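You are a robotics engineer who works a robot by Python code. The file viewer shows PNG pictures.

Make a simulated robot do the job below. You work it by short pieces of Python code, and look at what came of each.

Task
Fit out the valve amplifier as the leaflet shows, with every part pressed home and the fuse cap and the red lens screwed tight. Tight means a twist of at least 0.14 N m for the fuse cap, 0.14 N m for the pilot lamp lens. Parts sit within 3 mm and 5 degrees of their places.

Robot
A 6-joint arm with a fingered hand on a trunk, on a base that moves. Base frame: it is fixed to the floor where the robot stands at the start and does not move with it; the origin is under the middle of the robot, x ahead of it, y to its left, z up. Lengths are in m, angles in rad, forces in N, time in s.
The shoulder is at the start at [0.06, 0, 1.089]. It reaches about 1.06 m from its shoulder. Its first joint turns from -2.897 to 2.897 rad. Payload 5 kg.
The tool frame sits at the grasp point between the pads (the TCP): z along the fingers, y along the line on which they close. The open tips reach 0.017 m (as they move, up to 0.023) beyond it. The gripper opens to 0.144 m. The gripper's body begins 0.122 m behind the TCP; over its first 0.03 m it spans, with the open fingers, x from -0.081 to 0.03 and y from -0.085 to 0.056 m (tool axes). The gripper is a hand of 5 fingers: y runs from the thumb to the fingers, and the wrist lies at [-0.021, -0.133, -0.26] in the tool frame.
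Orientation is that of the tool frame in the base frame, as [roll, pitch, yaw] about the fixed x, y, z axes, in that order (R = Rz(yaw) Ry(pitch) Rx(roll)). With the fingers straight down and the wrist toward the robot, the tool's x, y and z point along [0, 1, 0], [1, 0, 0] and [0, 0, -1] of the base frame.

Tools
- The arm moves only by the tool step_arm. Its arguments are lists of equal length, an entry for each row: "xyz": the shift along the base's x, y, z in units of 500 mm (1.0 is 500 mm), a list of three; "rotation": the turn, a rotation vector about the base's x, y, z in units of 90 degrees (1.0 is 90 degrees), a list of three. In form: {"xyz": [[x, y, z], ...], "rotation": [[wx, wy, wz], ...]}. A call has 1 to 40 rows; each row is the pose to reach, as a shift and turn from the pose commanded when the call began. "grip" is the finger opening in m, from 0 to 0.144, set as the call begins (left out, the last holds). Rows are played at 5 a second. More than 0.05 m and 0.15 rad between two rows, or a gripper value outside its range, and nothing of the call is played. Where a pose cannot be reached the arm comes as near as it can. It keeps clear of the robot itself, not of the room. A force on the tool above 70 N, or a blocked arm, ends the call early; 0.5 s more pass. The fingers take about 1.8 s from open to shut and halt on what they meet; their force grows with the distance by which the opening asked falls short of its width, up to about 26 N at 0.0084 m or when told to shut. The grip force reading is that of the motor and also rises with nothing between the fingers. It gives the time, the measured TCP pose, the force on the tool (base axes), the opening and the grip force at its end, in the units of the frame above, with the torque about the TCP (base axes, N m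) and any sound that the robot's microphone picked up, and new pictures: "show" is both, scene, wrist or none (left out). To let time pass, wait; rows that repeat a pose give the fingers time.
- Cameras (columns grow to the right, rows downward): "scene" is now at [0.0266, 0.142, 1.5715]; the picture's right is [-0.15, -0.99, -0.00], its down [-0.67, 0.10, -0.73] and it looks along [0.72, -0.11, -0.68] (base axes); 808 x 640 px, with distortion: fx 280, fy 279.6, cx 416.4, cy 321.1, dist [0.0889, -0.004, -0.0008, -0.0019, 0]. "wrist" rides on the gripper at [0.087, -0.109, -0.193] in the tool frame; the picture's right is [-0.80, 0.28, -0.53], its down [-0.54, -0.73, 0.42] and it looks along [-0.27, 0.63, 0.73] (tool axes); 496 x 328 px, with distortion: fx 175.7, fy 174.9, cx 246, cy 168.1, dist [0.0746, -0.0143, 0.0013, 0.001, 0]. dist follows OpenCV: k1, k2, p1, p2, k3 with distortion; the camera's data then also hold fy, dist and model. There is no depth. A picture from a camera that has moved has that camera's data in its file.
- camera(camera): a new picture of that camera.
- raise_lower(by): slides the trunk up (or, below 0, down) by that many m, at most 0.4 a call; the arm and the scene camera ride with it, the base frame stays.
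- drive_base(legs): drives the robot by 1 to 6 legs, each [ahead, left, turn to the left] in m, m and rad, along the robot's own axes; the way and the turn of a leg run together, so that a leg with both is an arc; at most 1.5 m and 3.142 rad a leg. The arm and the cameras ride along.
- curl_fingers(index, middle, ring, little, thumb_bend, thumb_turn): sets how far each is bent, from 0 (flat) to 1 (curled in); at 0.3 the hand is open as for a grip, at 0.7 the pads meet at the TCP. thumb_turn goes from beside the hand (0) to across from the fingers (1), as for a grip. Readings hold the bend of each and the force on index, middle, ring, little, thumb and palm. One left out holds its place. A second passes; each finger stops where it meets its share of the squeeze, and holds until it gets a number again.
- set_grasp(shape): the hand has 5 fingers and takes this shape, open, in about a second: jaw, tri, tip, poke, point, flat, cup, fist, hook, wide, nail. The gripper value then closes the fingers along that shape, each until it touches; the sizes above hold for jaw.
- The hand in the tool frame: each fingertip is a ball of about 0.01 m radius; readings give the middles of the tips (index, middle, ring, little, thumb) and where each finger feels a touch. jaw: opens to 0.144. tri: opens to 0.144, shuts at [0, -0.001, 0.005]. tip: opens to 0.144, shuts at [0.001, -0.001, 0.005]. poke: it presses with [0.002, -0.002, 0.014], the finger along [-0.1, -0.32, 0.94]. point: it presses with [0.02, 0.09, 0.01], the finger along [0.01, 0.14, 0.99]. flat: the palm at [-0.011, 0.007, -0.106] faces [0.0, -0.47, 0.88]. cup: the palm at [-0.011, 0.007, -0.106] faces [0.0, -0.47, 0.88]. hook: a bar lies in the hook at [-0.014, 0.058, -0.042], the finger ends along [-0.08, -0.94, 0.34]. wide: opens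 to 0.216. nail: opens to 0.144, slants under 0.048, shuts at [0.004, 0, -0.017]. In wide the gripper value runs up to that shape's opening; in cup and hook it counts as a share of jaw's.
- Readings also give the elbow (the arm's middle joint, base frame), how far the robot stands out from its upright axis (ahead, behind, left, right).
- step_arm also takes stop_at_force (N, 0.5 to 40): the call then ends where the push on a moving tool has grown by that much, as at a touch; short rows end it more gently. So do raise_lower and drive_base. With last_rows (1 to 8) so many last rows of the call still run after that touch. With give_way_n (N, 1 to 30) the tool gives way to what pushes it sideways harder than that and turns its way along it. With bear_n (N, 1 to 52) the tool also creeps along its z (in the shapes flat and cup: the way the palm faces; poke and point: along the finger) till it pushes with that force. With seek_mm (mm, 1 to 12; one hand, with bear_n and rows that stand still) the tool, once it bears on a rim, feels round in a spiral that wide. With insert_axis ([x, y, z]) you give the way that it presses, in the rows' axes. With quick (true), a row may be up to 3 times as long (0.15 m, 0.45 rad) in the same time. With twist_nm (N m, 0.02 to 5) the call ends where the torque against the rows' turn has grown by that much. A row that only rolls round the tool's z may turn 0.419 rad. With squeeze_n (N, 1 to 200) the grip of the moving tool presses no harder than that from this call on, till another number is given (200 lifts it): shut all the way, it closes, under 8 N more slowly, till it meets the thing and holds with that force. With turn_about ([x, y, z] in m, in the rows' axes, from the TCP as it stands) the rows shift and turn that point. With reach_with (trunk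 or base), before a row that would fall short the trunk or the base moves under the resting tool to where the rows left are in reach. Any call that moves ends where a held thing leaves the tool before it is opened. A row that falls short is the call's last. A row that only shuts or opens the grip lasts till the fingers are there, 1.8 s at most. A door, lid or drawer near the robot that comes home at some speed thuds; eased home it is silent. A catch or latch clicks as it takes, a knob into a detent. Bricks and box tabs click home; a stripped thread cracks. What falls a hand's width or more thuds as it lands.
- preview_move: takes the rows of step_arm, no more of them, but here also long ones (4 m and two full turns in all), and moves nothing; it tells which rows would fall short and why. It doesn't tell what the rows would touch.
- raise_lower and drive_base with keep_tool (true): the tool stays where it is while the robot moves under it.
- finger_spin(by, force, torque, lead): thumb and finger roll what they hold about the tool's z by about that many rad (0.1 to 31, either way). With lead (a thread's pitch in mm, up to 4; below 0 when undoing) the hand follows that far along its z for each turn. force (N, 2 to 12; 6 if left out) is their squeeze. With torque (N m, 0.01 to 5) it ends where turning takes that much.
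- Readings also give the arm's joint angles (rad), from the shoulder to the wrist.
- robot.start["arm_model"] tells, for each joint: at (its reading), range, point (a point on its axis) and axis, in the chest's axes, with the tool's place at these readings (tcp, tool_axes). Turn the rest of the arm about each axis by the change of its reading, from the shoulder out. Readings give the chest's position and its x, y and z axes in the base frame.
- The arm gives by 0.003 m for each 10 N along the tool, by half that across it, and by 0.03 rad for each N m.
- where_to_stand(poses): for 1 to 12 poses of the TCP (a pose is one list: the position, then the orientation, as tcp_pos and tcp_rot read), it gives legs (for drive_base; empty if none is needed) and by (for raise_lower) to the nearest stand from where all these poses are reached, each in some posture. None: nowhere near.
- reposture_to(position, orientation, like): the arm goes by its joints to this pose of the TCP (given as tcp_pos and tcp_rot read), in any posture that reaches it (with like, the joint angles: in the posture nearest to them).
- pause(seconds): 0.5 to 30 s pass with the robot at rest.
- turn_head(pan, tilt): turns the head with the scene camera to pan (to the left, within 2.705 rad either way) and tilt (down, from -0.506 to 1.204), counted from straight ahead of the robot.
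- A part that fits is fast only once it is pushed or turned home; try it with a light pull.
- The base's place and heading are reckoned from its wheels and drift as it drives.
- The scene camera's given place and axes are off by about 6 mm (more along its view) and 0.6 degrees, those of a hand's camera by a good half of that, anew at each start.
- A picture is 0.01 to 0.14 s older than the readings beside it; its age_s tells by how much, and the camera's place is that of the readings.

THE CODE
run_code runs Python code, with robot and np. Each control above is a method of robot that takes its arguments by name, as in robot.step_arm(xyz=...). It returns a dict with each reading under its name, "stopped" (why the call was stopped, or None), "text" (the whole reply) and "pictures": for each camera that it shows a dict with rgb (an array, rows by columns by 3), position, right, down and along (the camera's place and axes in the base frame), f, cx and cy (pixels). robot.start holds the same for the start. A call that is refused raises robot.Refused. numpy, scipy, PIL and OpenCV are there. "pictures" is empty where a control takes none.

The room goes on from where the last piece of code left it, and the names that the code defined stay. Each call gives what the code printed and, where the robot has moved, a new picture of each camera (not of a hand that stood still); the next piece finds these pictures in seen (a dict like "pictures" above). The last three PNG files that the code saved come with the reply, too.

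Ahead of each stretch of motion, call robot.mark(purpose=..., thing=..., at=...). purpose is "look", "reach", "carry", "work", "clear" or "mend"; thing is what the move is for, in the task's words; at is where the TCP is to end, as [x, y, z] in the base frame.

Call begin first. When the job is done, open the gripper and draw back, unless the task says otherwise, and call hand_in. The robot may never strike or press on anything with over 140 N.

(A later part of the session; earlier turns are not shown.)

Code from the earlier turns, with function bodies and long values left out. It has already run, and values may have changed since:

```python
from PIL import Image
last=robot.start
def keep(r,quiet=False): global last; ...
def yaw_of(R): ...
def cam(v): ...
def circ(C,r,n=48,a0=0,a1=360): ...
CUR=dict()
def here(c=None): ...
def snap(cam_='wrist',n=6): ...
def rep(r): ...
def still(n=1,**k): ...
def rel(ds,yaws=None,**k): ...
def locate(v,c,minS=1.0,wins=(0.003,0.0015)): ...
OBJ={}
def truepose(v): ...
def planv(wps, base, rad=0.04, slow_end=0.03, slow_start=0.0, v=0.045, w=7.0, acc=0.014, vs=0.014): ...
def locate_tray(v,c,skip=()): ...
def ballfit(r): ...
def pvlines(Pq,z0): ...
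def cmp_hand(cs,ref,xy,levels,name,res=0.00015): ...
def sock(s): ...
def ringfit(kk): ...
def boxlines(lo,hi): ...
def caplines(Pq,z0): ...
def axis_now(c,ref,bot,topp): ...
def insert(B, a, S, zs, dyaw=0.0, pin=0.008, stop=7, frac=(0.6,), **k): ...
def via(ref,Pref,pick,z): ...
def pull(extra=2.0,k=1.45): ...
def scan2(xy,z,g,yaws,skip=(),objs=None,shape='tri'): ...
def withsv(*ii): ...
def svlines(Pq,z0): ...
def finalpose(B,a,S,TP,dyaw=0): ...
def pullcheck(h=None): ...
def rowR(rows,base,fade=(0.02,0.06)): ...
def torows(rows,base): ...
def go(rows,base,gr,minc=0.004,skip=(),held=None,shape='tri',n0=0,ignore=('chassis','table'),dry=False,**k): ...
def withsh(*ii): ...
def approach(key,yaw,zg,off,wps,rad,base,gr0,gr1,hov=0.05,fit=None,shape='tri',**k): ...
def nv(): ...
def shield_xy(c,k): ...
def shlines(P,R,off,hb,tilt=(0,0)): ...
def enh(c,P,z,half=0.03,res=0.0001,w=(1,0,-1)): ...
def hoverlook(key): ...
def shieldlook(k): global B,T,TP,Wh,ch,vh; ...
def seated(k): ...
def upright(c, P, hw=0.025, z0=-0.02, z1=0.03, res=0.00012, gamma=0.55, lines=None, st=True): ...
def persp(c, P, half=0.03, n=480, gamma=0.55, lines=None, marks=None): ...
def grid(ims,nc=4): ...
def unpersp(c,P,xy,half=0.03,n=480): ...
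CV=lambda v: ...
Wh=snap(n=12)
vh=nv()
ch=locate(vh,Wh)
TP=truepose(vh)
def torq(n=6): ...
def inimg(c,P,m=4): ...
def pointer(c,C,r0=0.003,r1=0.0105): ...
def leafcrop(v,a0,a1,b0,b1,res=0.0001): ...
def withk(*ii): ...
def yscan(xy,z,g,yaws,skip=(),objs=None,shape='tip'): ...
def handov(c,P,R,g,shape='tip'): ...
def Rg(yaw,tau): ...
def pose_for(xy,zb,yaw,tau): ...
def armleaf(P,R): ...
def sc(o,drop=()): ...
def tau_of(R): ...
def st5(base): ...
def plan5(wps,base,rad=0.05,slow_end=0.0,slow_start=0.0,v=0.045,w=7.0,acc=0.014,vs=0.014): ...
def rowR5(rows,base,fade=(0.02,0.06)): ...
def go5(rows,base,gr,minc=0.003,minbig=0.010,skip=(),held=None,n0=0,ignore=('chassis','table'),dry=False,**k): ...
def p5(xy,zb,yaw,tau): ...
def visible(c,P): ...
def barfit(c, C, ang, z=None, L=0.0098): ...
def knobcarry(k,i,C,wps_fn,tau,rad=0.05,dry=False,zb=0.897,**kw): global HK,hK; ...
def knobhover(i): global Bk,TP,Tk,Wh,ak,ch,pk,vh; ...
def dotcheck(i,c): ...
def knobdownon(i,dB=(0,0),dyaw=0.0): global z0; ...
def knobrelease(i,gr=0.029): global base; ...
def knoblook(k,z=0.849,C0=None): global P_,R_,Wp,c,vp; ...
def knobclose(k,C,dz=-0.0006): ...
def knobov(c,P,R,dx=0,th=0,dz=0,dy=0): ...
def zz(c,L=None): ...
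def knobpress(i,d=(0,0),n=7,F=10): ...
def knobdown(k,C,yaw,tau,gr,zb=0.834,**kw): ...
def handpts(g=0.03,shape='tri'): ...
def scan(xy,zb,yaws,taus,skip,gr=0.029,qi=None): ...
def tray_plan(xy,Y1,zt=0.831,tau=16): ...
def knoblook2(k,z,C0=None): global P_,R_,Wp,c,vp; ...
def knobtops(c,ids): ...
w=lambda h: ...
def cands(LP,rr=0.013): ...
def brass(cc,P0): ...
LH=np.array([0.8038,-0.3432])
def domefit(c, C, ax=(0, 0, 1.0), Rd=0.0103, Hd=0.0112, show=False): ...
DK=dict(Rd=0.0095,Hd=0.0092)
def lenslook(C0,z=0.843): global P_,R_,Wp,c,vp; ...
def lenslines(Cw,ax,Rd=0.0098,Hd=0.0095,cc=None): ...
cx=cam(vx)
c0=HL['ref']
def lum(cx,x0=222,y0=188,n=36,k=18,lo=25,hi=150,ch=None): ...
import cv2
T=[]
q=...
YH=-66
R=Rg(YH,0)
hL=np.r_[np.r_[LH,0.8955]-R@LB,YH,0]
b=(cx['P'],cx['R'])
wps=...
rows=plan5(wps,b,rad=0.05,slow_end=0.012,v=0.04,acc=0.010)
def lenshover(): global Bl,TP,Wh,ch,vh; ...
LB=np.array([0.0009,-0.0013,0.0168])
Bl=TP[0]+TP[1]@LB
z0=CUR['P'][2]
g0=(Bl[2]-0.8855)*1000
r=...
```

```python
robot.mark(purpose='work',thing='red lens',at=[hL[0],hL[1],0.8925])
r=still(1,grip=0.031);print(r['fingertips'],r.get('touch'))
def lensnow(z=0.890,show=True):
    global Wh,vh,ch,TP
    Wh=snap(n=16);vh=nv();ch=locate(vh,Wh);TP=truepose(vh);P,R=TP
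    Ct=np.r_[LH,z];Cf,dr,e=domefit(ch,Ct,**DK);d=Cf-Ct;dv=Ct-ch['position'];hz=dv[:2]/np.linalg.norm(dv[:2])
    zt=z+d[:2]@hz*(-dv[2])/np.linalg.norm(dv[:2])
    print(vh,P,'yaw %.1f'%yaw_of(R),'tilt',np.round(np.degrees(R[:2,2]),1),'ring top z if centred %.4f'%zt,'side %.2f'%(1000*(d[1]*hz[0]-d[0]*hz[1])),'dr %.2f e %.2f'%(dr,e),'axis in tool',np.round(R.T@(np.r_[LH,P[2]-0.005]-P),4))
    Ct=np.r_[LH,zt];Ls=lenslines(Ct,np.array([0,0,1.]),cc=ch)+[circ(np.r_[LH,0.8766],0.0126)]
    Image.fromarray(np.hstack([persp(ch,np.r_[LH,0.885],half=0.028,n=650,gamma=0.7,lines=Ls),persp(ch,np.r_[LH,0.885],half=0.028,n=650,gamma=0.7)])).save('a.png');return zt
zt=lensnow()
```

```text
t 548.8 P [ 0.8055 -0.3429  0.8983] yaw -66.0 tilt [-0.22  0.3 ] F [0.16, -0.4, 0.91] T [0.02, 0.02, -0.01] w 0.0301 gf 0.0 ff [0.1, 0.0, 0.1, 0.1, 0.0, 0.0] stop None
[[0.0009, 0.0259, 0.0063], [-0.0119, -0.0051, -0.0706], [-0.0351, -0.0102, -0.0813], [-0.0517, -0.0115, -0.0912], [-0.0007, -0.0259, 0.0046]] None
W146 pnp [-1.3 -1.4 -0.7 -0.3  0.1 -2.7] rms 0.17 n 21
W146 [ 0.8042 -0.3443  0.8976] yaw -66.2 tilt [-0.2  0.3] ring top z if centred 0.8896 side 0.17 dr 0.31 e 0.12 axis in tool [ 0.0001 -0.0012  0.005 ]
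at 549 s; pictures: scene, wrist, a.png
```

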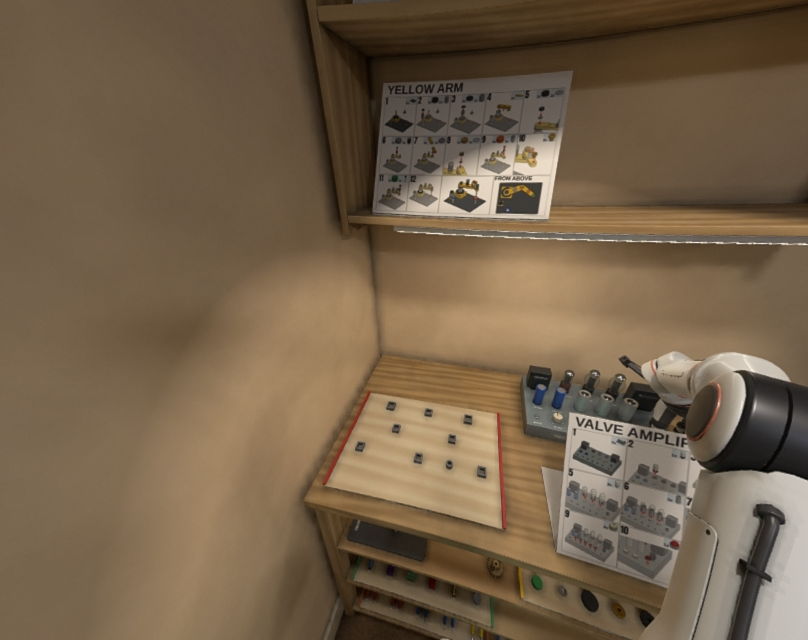

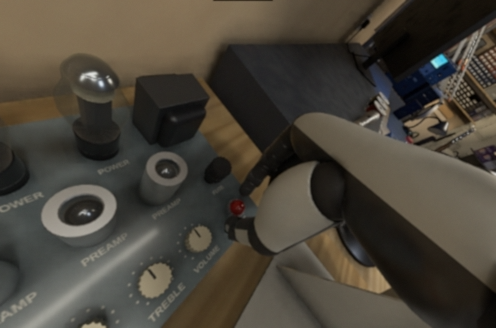

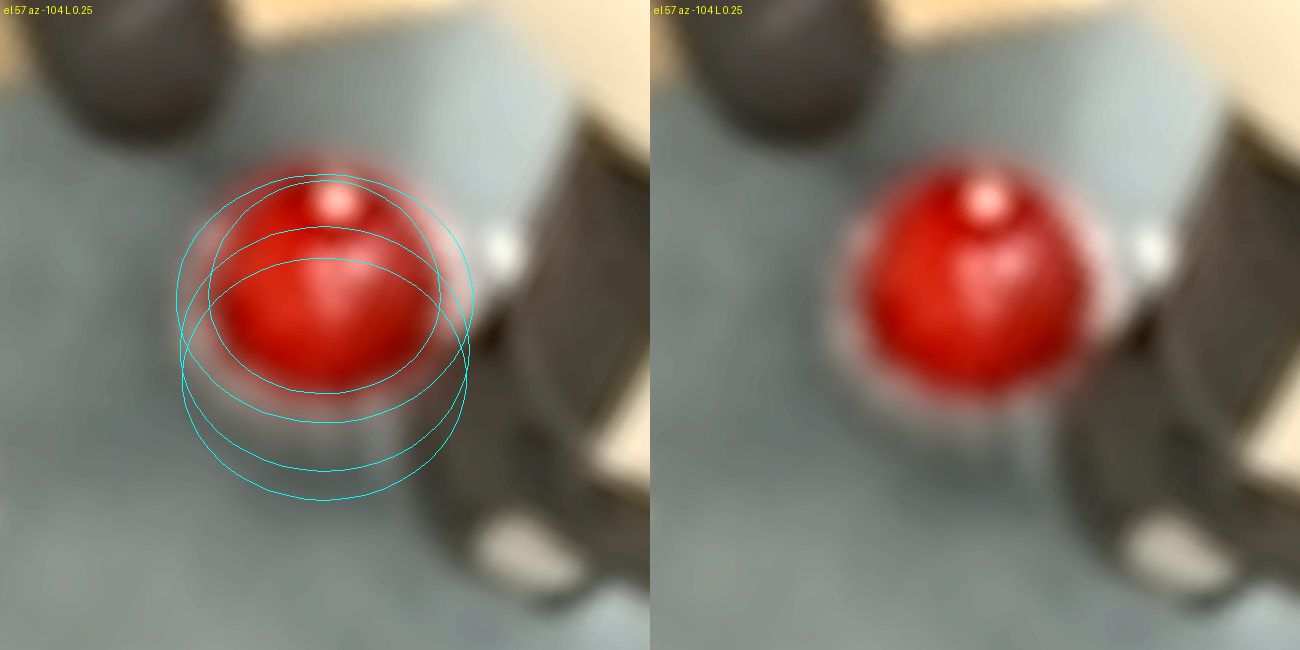

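```python
d=TP[1]@np.array([-0.0004,-0.0006,0])
r=rel([d+[0,0,-z] for z in (0.002,0.004,0.0055)],stop_at_force=1.8);print(r['fingertips'],r.get('touch'))
zt=lensnow()
```

```text
t 549.9 P [ 0.8044 -0.3416  0.8901] yaw -66.1 tilt [-0.26  0.4 ] F [-0.2, -0.2, 0.5] T [-0.02, 0.05, 0.0] w 0.03 gf 0.0 ff [0.1, 0.1, 0.0, 0.0, 0.1, 0.0] stop None
[[0.0009, 0.0259, 0.0063], [-0.0122, -0.0061, -0.0665], [-0.0353, -0.0108, -0.078], [-0.0508, -0.0119, -0.088], [-0.0007, -0.0259, 0.0046]] None
W147 pnp [-1.2 -1.8  1.4  0.2  0.1 -2.5] rms 0.18 n 21
W147 [ 0.8032 -0.3434  0.8914] yaw -66.2 tilt [-0.3  0.4] ring top z if centred 0.8906 side 0.53 dr 0.49 e 0.11 axis in tool [0.0006 0.0001 0.005 ]
at 550 s; pictures: scene, wrist, a.png
```

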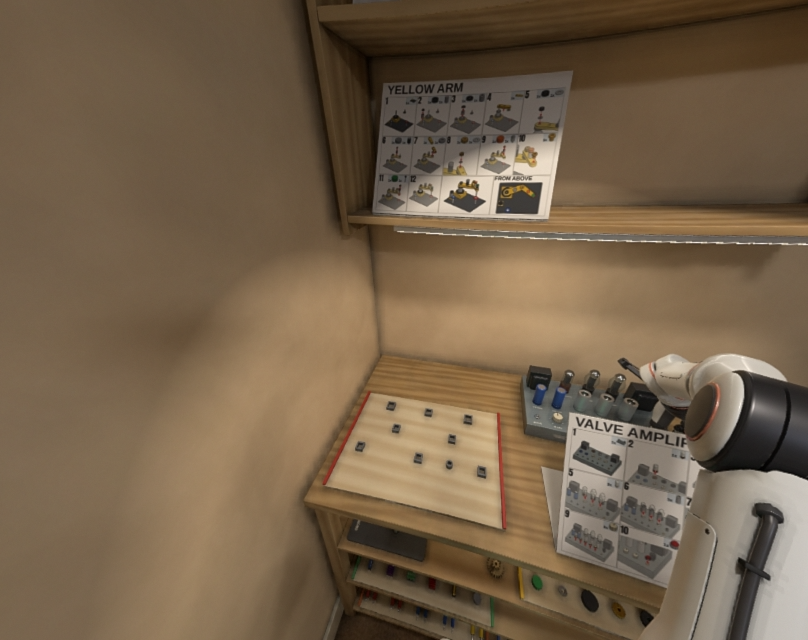

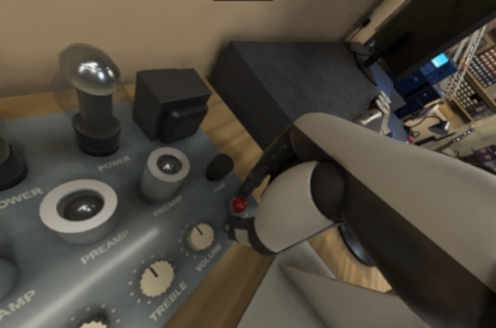

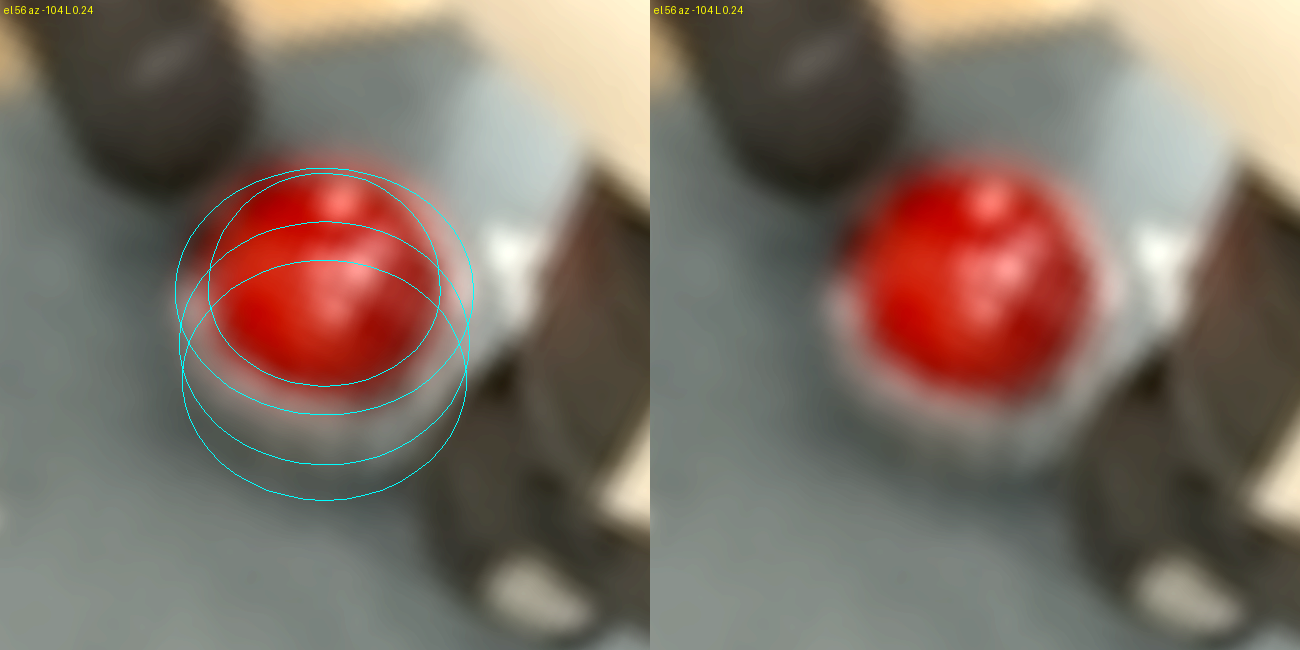

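```python
robot.mark(purpose='work',thing='red lens',at=CUR['P'].tolist())
r=keep(robot.finger_spin(by=6.3,force=8,torque=0.06),True);here();rep(r);print(r['text'][-700:]);print(r['fingertips'],r.get('touch'))
zt=lensnow()
```

```text
t 572.6 P [ 0.8044 -0.3419  0.8898] yaw -66.1 tilt [-0.26  0.4 ] F [-0.7, 0.25, 0.01] T [0.01, 0.0, 0.0] w 0.0225 gf 0.1 ff [0.1, 0.0, 0.1, 0.0, 0.1, 0.1] stop None
    {'fingers rolled': 6.336, 'strokes': 10}
idth: 0.0225
gripper_force: 0.1
shape: tip
bend: [0.63, 0.95, 0.97, 0.99, 0.67, 1.0]
finger forces: [0.1, 0.0, 0.1, 0.0, 0.1, 0.1]
fingertips: [[0.0122, 0.0218, 0.0053], [-0.0118, -0.0038, -0.0717], [-0.0362, -0.0087, -0.0839], [-0.052, -0.0102, -0.0919], [-0.0108, -0.023, 0.005]]
joint angles: [0.391, 0.639, 0.0, 1.524, -0.956, 0.737, 1.121]
elbow: [0.3933, -0.0926, 1.3519]
trunk travel left (down, up): [-0.498, 0.092]
robot x, y, heading: [0.1117, 0.0017, -0.004]
stands out: [0.746, 0.319, 0.319, 0.414]
chest position: [0.1115, 0.0004, 1.0888]
chest axes: [[1.0, -0.0017, -0.0014], [0.0017, 1.0, 0.0004], [0.0014, -0.0004, 1.0]]
head pan, tilt: [0.25, 0.552]
fingers rolled: 6.336
strokes: 10
[[0.0122, 0.0218, 0.0053], [-0.0118, -0.0038, -0.0717], [-0.0362, -0.0087, -0.0839], [-0.052, -0.0102, -0.0919], [-0.0108, -0.023, 0.005]] None
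W148 pnp [-1.3 -2.   1.2  0.1 -0.1 -2.5] rms 0.19 n 21
W148 [ 0.8031 -0.344   0.8911] yaw -66.2 tilt [-0.2  0.4] ring top z if centred 0.8885 side 0.00 dr 0.30 e 0.10 axis in tool [ 0.0009 -0.0004  0.005 ]
at 573 s; pictures: scene, wrist, a.png
```

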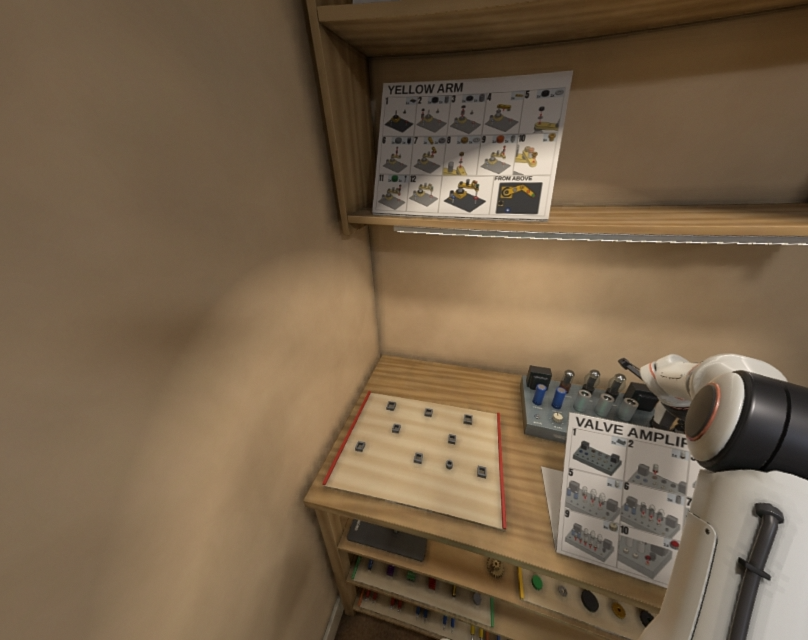

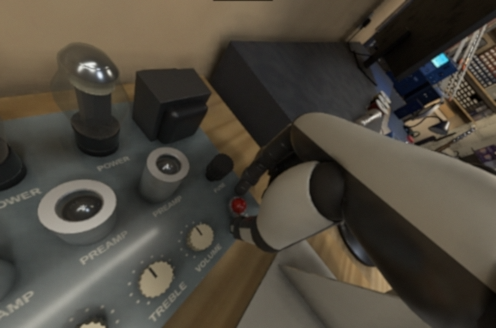

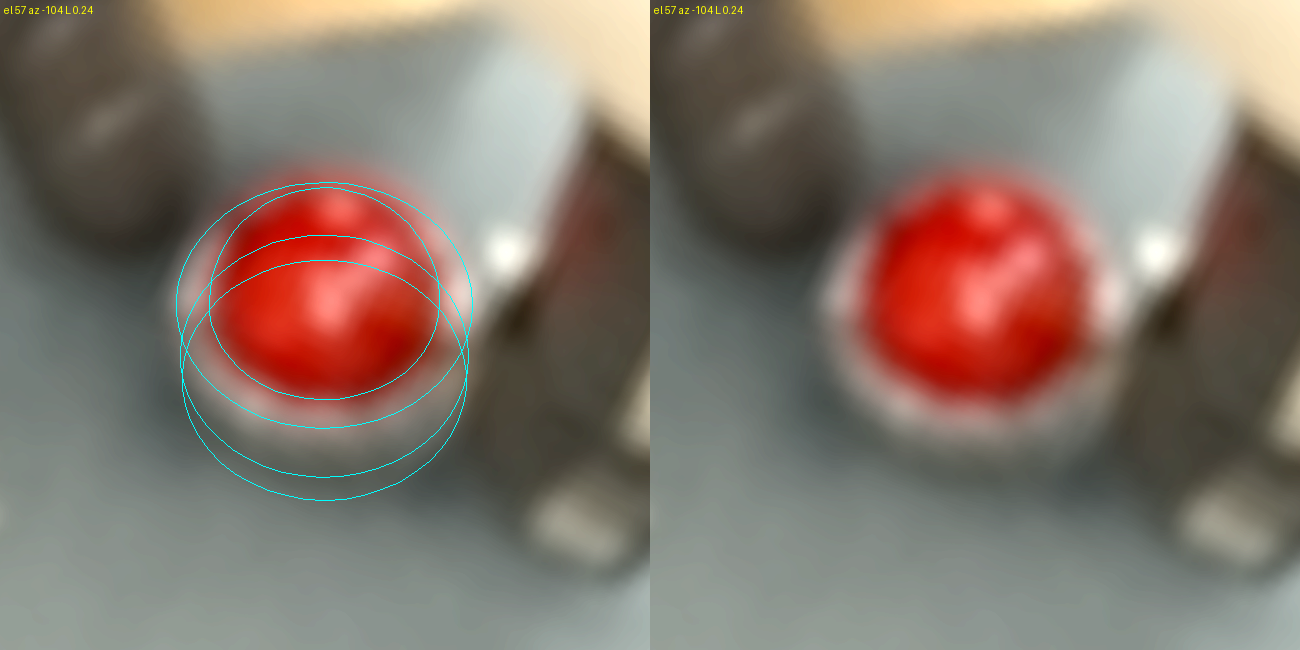

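```python
r=keep(robot.finger_spin(by=7.5,force=8,torque=0.06),True);here();rep(r);print(r['text'][-300:]);print(r['fingertips'],r.get('touch'))
zt=lensnow()
```

```text
t 591.6 P [ 0.8044 -0.3419  0.8898] yaw -66.1 tilt [-0.25  0.4 ] F [-0.82, 0.96, 0.52] T [0.04, 0.02, -0.01] w 0.0271 gf 0.1 ff [0.1, 0.0, 0.0, 0.0, 0.1, 0.1] stop the twist at the wrist rose to the torque asked for
    {'fingers rolled': 5.917, 'strokes': 8}
, -0.004]
stands out: [0.746, 0.319, 0.319, 0.414]
chest position: [0.1116, 0.0004, 1.0888]
chest axes: [[1.0, -0.0017, -0.0014], [0.0017, 1.0, 0.0004], [0.0014, -0.0004, 1.0]]
head pan, tilt: [0.25, 0.552]
fingers rolled: 5.917
strokes: 8
stopped: the twist at the wrist rose to the torque asked for
[[0.001, 0.0253, 0.0063], [-0.0118, -0.0045, -0.0736], [-0.034, -0.0086, -0.0832], [-0.052, -0.0102, -0.0919], [0.0005, -0.0266, 0.0041]] None
W149 pnp [-1.3 -2.   1.3  0.2 -0.1 -2.4] rms 0.18 n 21
W149 [ 0.8032 -0.3439  0.8911] yaw -66.2 tilt [-0.2  0.4] ring top z if centred 0.8874 side 0.32 dr 0.43 e 0.12 axis in tool [ 0.0009 -0.0003  0.005 ]
at 592 s; pictures: scene, wrist, a.png
```

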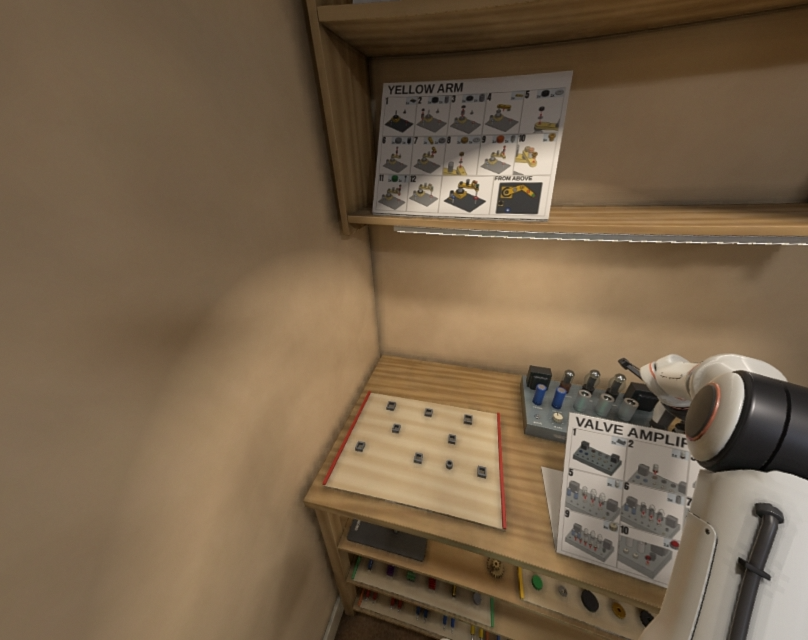

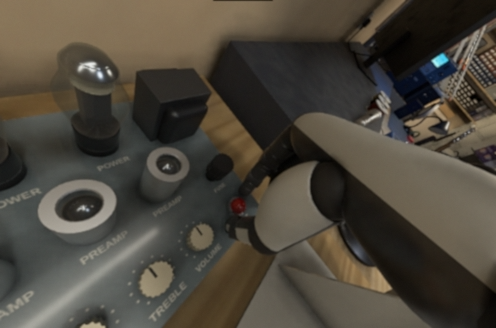

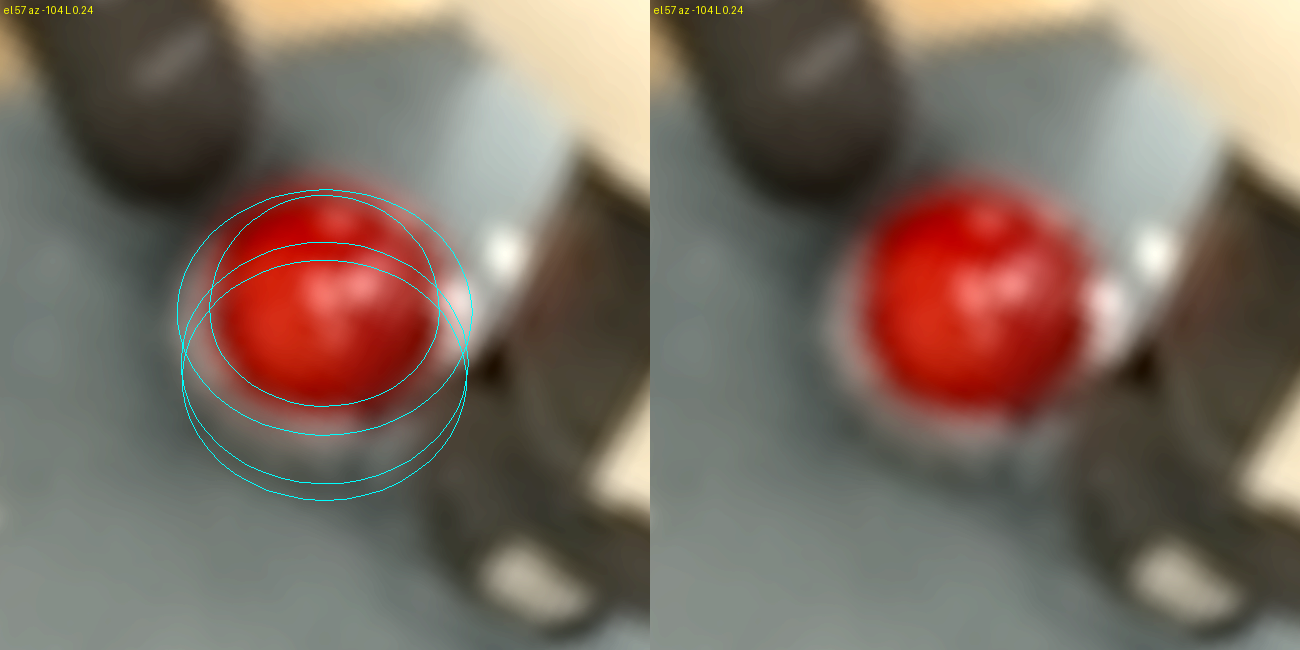

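```python
r=still(2,grip=0.0,squeeze_n=22);print(r['fingertips'],r.get('touch'),r['force'],r['wrist_torque'])
```

```text
t 593.1 P [ 0.8042 -0.3431  0.8934] yaw -66.0 tilt [-0.16  0.25] F [-0.68, 0.04, 2.62] T [-0.03, 0.0, 0.01] w 0.0178 gf 4.4 ff [5.3, 0.1, 0.0, 0.0, 5.7, 0.1] stop None
[[0.0007, 0.0179, 0.0055], [-0.0121, -0.0047, -0.0758], [-0.0353, -0.0096, -0.087], [-0.0508, -0.0094, -0.095], [-0.0002, -0.0186, 0.0037]] [[0.0012, 0.0116, 0.0104], None, None, None, [-0.0001, -0.0123, 0.0086]] [-1.4, 1.0, 5.6] [-0.03, 0.0, 0.01]
at 593 s; pictures: scene, wrist
```

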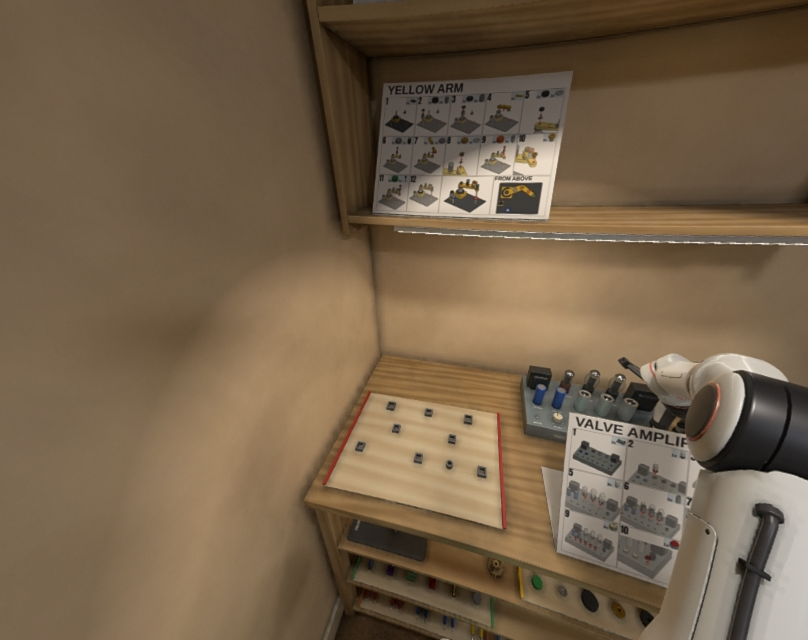

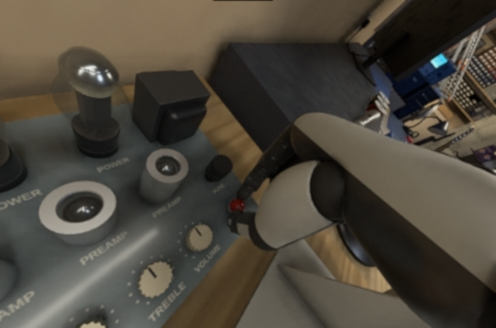

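```python
zt=lensnow(0.887)
P,R=TP
for t in (last['touch'][0],last['touch'][4]): 
    w_=P+R@np.array(t);print(w_,'radius %.4f'%np.linalg.norm(w_[:2]-LH))
print(last['text'])
```

```text
W150 pnp [-1.  -1.   0.2  0.1 -0.  -3.9] rms 0.18 n 21
W150 [ 0.8032 -0.3441  0.8937] yaw -66.2 tilt [-0.2  0.3] ring top z if centred 0.8872 side 0.35 dr 0.32 e 0.16 axis in tool [ 0.0009 -0.0006  0.005 ]
[ 0.809  -0.3542  0.8832] radius 0.0122
[ 0.7982 -0.3329  0.8851] radius 0.0118
time_s: 593.1
tcp_pos: [0.8029, -0.3435, 0.8946]
tcp_rot: [-3.136, 0.0, 0.418]
force: [-1.4, 1.0, 5.6]
mean force: [-0.68, 0.04, 2.62]
wrist_torque: [-0.03, 0.0, 0.01]
width: 0.0178
gripper_force: 4.4
shape: tip
bend: [0.65, 0.97, 0.99, 1.0, 0.66, 1.0]
finger forces: [5.3, 0.1, 0.0, 0.0, 5.7, 0.1]
fingertips: [[0.0007, 0.0179, 0.0055], [-0.0121, -0.0047, -0.0758], [-0.0353, -0.0096, -0.087], [-0.0508, -0.0094, -0.095], [-0.0002, -0.0186, 0.0037]]
touch: [[0.0012, 0.0116, 0.0104], -, -, -, [-0.0001, -0.0123, 0.0086]]
joint angles: [0.391, 0.635, 0.0, 1.522, -0.956, 0.738, 1.119]
elbow: [0.392, -0.0911, 1.3509]
joints allow a turn about the tool's z of: [1.222, -0.349]
trunk travel left (down, up): [-0.498, 0.092]
robot x, y, heading: [0.1117, 0.0017, -0.004]
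stands out: [0.746, 0.319, 0.319, 0.414]
chest position: [0.1111, 0.0006, 1.0889]
chest axes: [[1.0, -0.0017, -0.0009], [0.0017, 1.0, 0.0002], [0.0009, -0.0002, 1.0]]
head pan, tilt: [0.25, 0.552]
at 593 s; pictures: a.png
```

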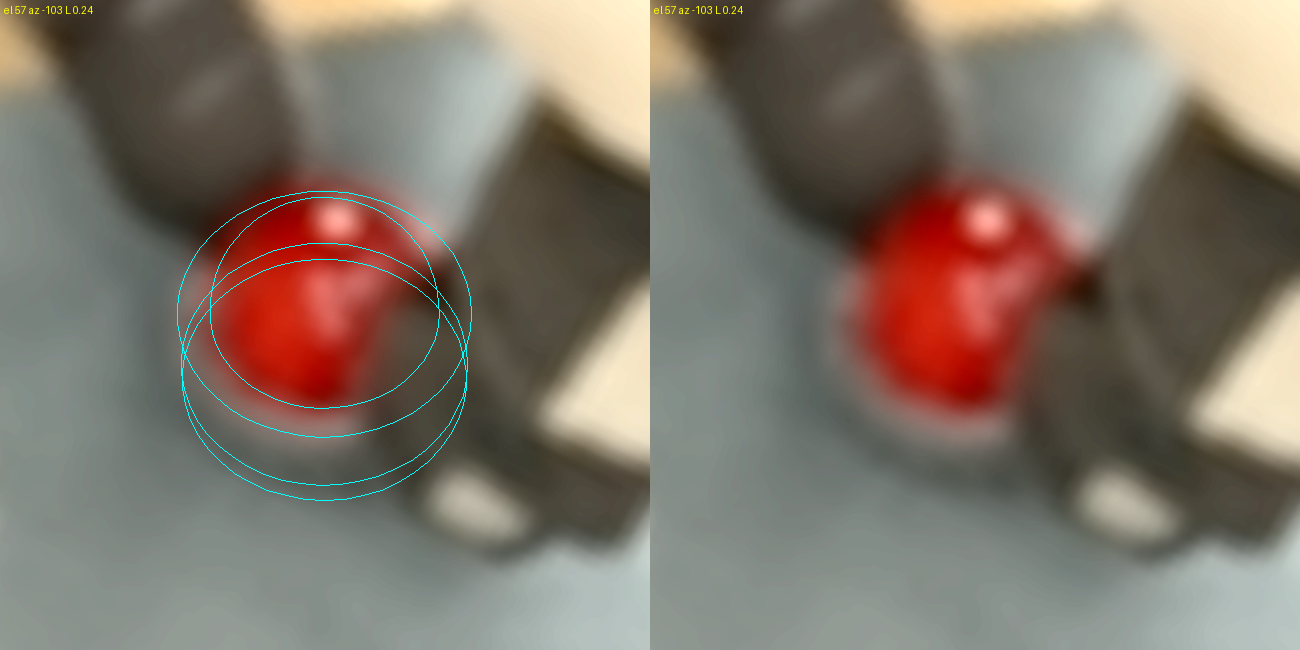

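```python
r=rel([[0,0,-0.0004]]*3,grip=0.026);print(r['fingertips'],r.get('touch'),r['force'])
zt=lensnow(0.887)
```

```text
t 595.7 P [ 0.8041 -0.3421  0.892 ] yaw -66.1 tilt [-0.17  0.27] F [-0.03, -0.22, 0.36] T [0.0, 0.0, 0.04] w 0.0254 gf 0.0 ff [0.0, 0.0, 0.1, 0.0, 0.0, 0.0] stop None
[[0.0012, 0.0222, 0.006], [-0.0127, -0.0048, -0.0691], [-0.0356, -0.0094, -0.0801], [-0.0521, -0.0121, -0.0893], [-0.0005, -0.0254, 0.0036]] None [-0.9, -0.4, 0.2]
W151 pnp [-0.8 -1.7 -0.9 -0.2  0.1 -2.2] rms 0.20 n 21
W151 [ 0.8033 -0.3438  0.8911] yaw -66.2 tilt [-0.2  0.3] ring top z if centred 0.8876 side 0.32 dr 0.37 e 0.12 axis in tool [ 0.0007 -0.0004  0.005 ]
at 596 s; pictures: scene, wrist, a.png
```

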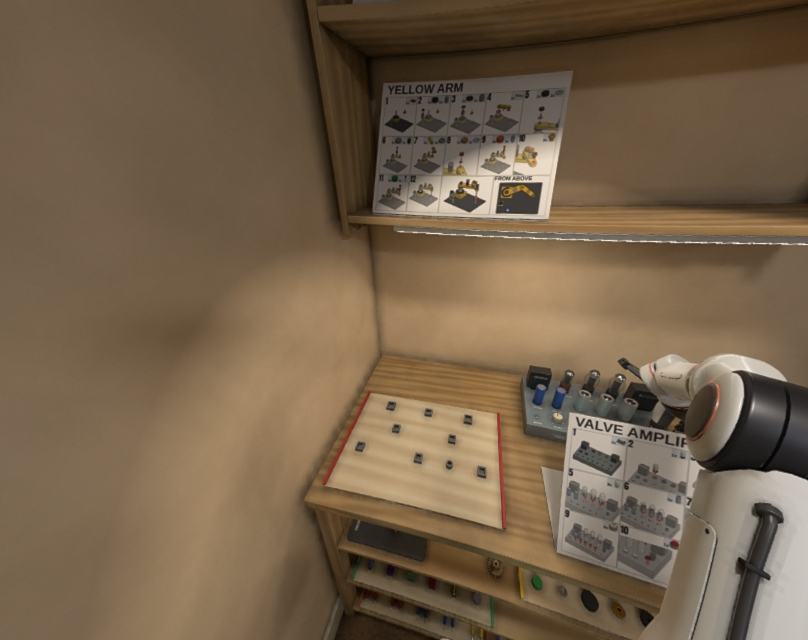

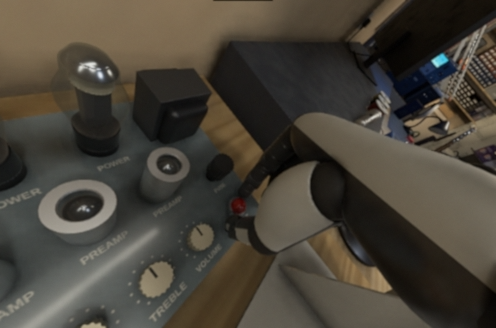

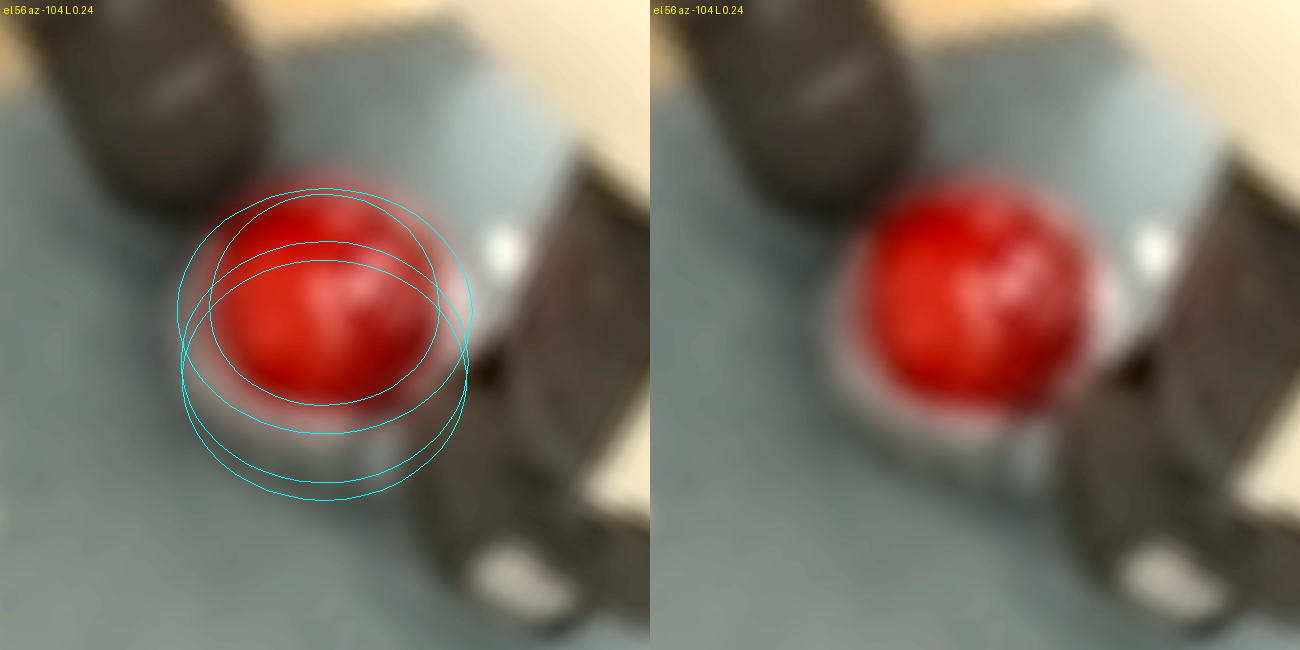

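```python
r=rel([[0,0,-0.0007*k] for k in range(1,8)],stop_at_force=2.0);print(r['fingertips'],r.get('touch'),r['force'])
zt=lensnow(0.887)
```

```text
t 596.8 P [ 0.8043 -0.3432  0.8902] yaw -66.1 tilt [-0.16  0.36] F [-1.0, 1.2, 0.0] T [-0.01, 0.0, -0.02] w 0.027 gf 6.8 ff [2.9, 0.0, 0.1, 0.1, 3.3, 0.0] stop stopped in row 3: the force on the tool changed by as much as was asked; the commanded pose now lies on the row's line, as far along as the tool got
    {'stopped in row 3': "the force on the tool changed by as much as was asked; the commanded pose now lies on the row's line, as far along as the tool got"}
[[0.0011, 0.0209, 0.0055], [-0.0126, -0.0052, -0.072], [-0.0347, -0.0102, -0.0816], [-0.0511, -0.0114, -0.0915], [0.0003, -0.0203, 0.0032]] [[0.0011, 0.0134, 0.007], None, None, None, [0.0013, -0.0128, 0.0068]] [-1.0, 1.2, 0.0]
W152 pnp [-1.2 -0.5 -0.3 -0.1  0.1 -2.6] rms 0.19 n 21
W152 [ 0.8031 -0.3437  0.8899] yaw -66.2 tilt [-0.2  0.4] ring top z if centred 0.8876 side 0.51 dr 0.17 e 0.14 axis in tool [ 0.0009 -0.0001  0.005 ]
at 597 s; pictures: scene, wrist, a.png
```

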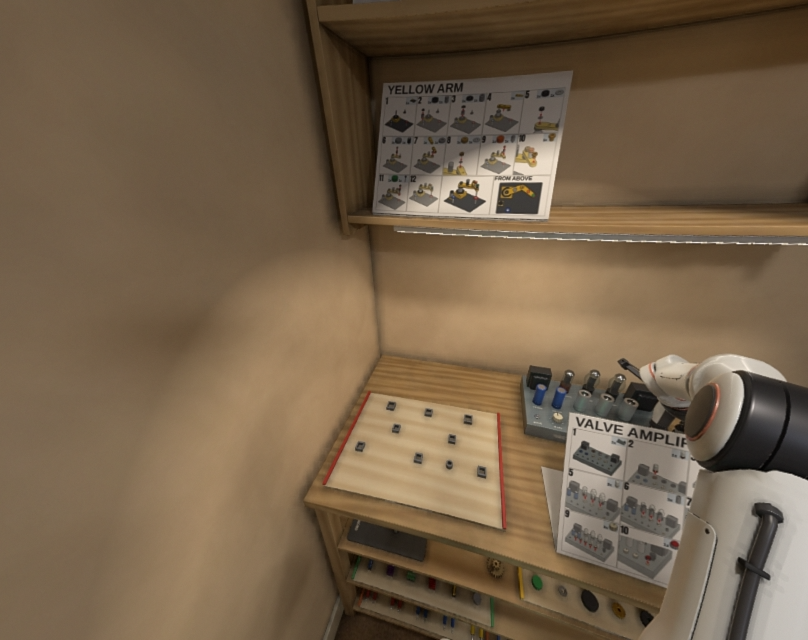

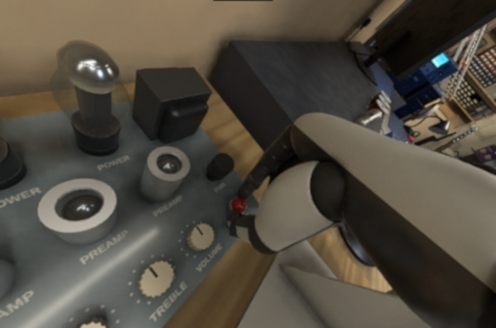

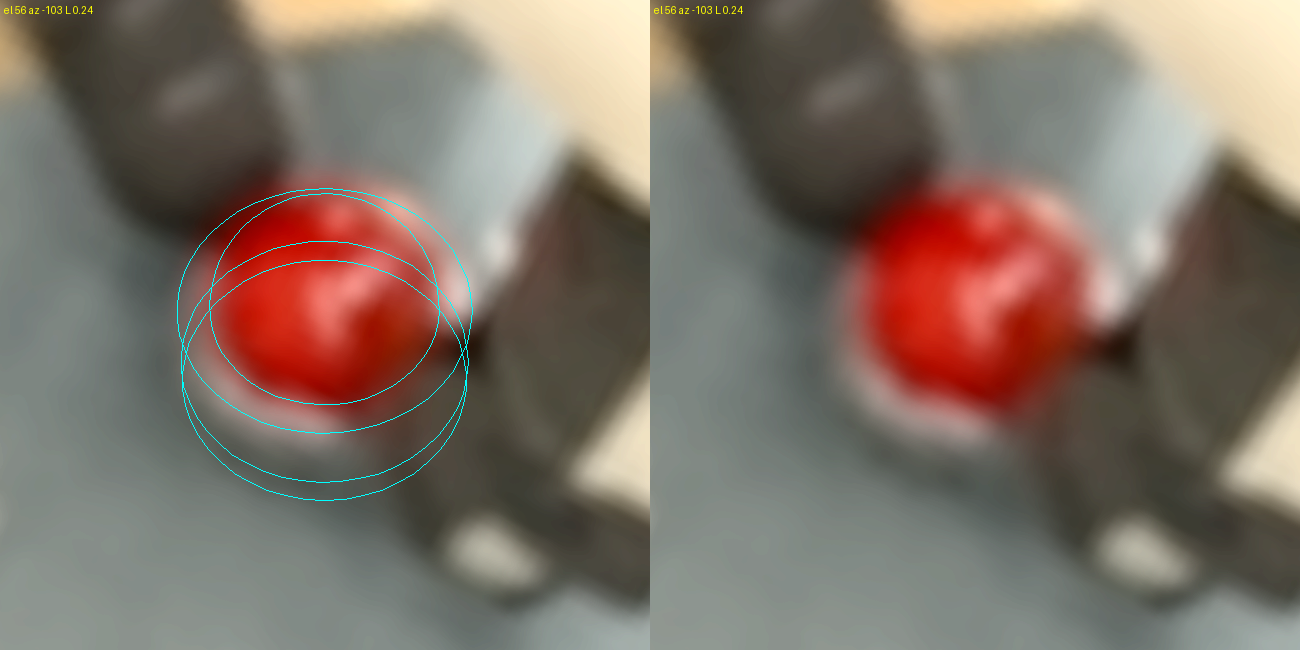

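```python
r=rel([[0,0,-z] for z in (0.0015,0.003,0.004,0.004)],grip=0.0,squeeze_n=7.5);print(r['fingertips'],r.get('touch'),r['force'])
r=rel([[0,0,-z] for z in (0.0005,0.001,0.001)],grip=0.0,squeeze_n=18);print(r['fingertips'],r.get('touch'),r['force'])
zt=lensnow(0.887)
```

```text
t 597.8 P [ 0.8052 -0.3431  0.8907] yaw -66.1 tilt [-0.14  0.27] F [-2.6, 0.5, 6.1] T [0.0, -0.01, -0.02] w 0.0234 gf 7.3 ff [8.1, 0.0, 0.0, 0.0, 7.3, 0.1] stop None
[[0.001, 0.0196, 0.0052], [-0.0116, -0.0052, -0.0834], [-0.0363, -0.0074, -0.0913], [-0.0518, -0.008, -0.0997], [0.0002, -0.0212, 0.004]] [[0.0029, 0.0163, 0.0106], None, None, None, [0.0007, -0.0134, 0.0064]] [-2.6, 0.5, 6.1]
t 598.6 P [ 0.8048 -0.3426  0.8904] yaw -66.1 tilt [-0.2   0.36] F [-2.7, 1.6, 8.2] T [0.01, 0.01, -0.02] w 0.0247 gf 17.6 ff [15.0, 0.1, 0.1, 0.0, 17.4, 0.1] stop None
[[0.001, 0.0196, 0.0052], [-0.0117, -0.0039, -0.0823], [-0.0365, -0.0056, -0.0926], [-0.0527, -0.0084, -0.1], [-0.0002, -0.02, 0.0032]] [[0.0015, 0.0129, 0.0073], None, None, None, [0.0006, -0.0127, 0.0078]] [-2.7, 1.6, 8.2]
W153 pnp [-1.6 -0.9 -0.8 -0.2  0.1 -2.5] rms 0.20 n 21
W153 [ 0.8032 -0.3435  0.8897] yaw -66.2 tilt [-0.2  0.3] ring top z if centred 0.8879 side 0.42 dr 0.28 e 0.14 axis in tool [ 0.0007 -0.      0.005 ]
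at 599 s; pictures: scene, wrist, a.png
```

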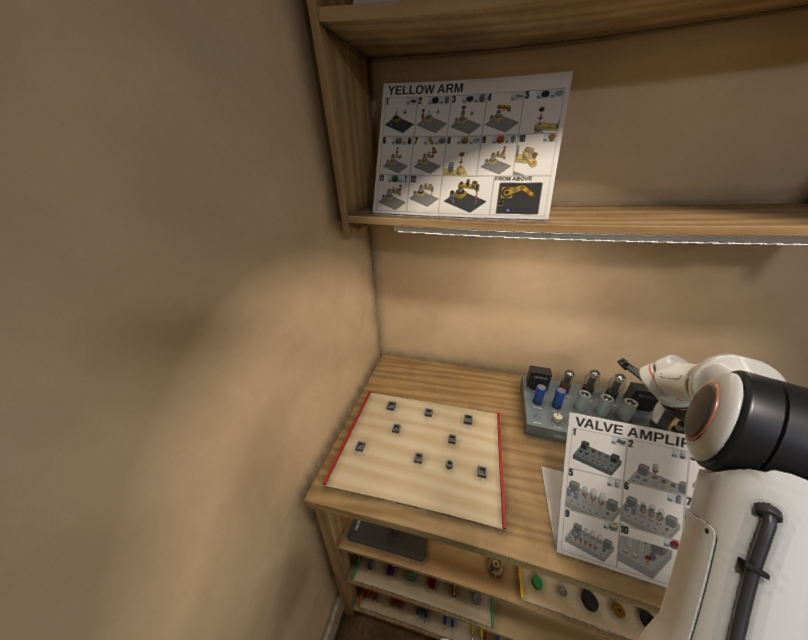

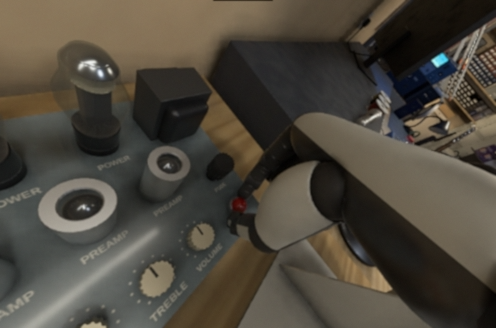

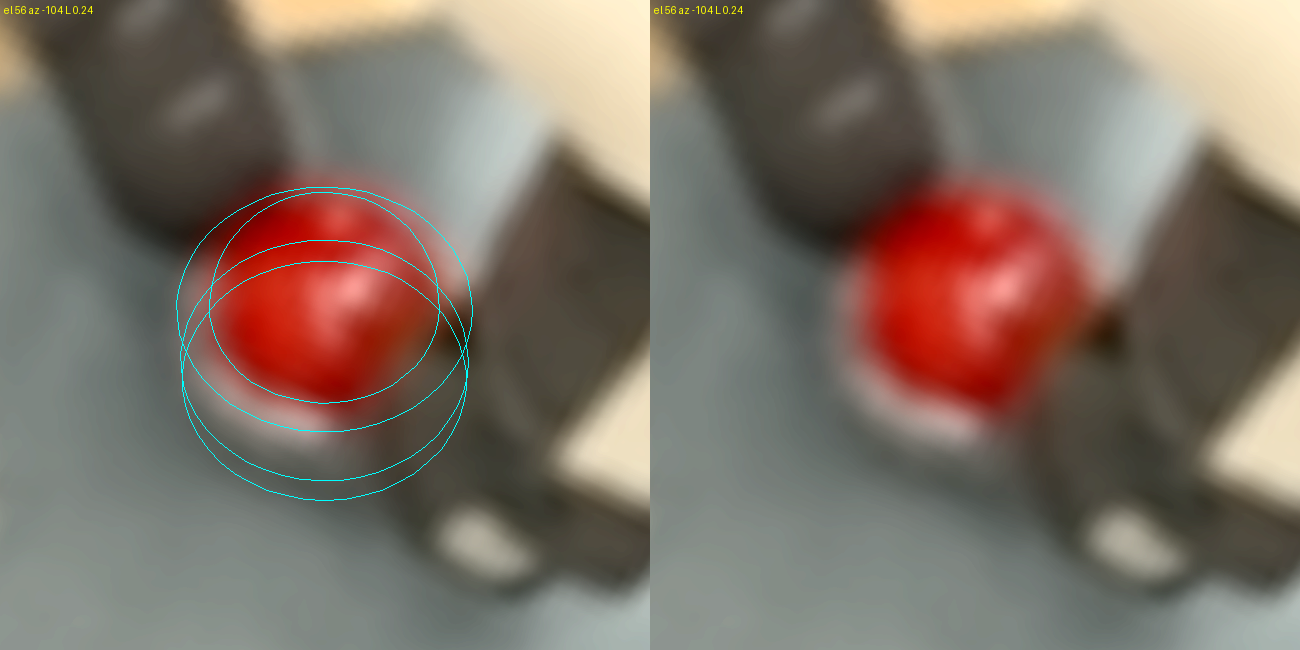

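```python
r=rel([[0,0,-z] for z in (0.0015,0.0027,0.0027)],grip=0.0,squeeze_n=24);print(r['fingertips'],r.get('touch'),r['force'],r['wrist_torque'])
if r['gripper_force']>20 and min(r['finger forces'][0],r['finger forces'][4])>16:
    y0=yaw_of(CUR['R']);n=14;ta=(TP[1]@np.array([0.0007,-0.0002,0.007])).tolist()
    r=keep(robot.step_arm(xyz=[[0,0,0]]*n,rotation=[[0,0,-2.3*(k+1)/90] for k in range(n)],turn_about=ta,twist_nm=0.19),True);rT=r
    r2=keep(robot.step_arm(xyz=[[0,0,0.004/0.5],[0,0,0.008/0.5],[0,0,0.009/0.5]],rotation=[[0,0,0]]*3,grip=0.028),True)
    print('TURN',rT['time_s'],rT['tcp_pos'],np.degrees(rT['tcp_rot']),rT['force'],rT['wrist_torque'],rT['finger forces'],rT['gripper_force'],rT['fingertips'],rT.get('touch'),rT.get('heard'),rT['stopped'])
    here();rep(r2);print('turned %.1f'%(yaw_of(CUR['R'])-y0),r2.get('heard'))
zt=lensnow(0.887)
```

```text
t 599.3 P [ 0.805  -0.3427  0.8904] yaw -66.1 tilt [-0.09  0.34] F [-3.9, 1.9, 12.5] T [0.03, 0.04, 0.01] w 0.0241 gf 24.0 ff [20.7, 0.0, 0.0, 0.1, 24.3, 0.1] stop None
[[0.0003, 0.0191, 0.0047], [-0.0119, -0.0038, -0.083], [-0.035, -0.0065, -0.0927], [-0.0519, -0.0086, -0.0996], [-0.0002, -0.02, 0.0032]] [[0.0012, 0.013, 0.0072], None, None, None, [0.0004, -0.0131, 0.0071]] [-3.9, 1.9, 12.5] [0.03, 0.04, 0.01]
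TURN 604.0 [0.8039, -0.3426, 0.8898] [-179.8515   -0.1719   -7.7349] [-2.1, 2.0, 12.9] [0.1, -0.01, 0.15] [9.0, 0.0, 0.0, 0.0, 12.4, 0.1] 6.7 [[0.0011, 0.0197, 0.0047], [-0.0119, -0.0053, -0.0747], [-0.0348, -0.0083, -0.0861], [-0.052, -0.0102, -0.095], [-0.0019, -0.0215, 0.0036]] [[0.0018, 0.0159, 0.0107], None, None, None, [0.0014, -0.0188, 0.0116]] None None
t 605.4 P [ 0.8059 -0.3427  0.8911] yaw -98.2 tilt [-0.03  0.25] F [-0.7, -0.2, 0.3] T [0.02, 0.02, 0.02] w 0.0261 gf 0.0 ff [0.3, 0.0, 0.0, 0.0, 0.0, 0.0] stop None
turned -32.1 None
W154 pnp [-2.4 -1.   0.2 -0.6  0.2 -0.7] rms 0.10 n 12
W154 [ 0.8035 -0.3436  0.8913] yaw -98.2 tilt [-0.   0.2] ring top z if centred 0.8872 side 1.15 dr 0.25 e 0.13 axis in tool [ 0.0003 -0.0005  0.005 ]
at 605 s; pictures: scene, wrist, a.png
```

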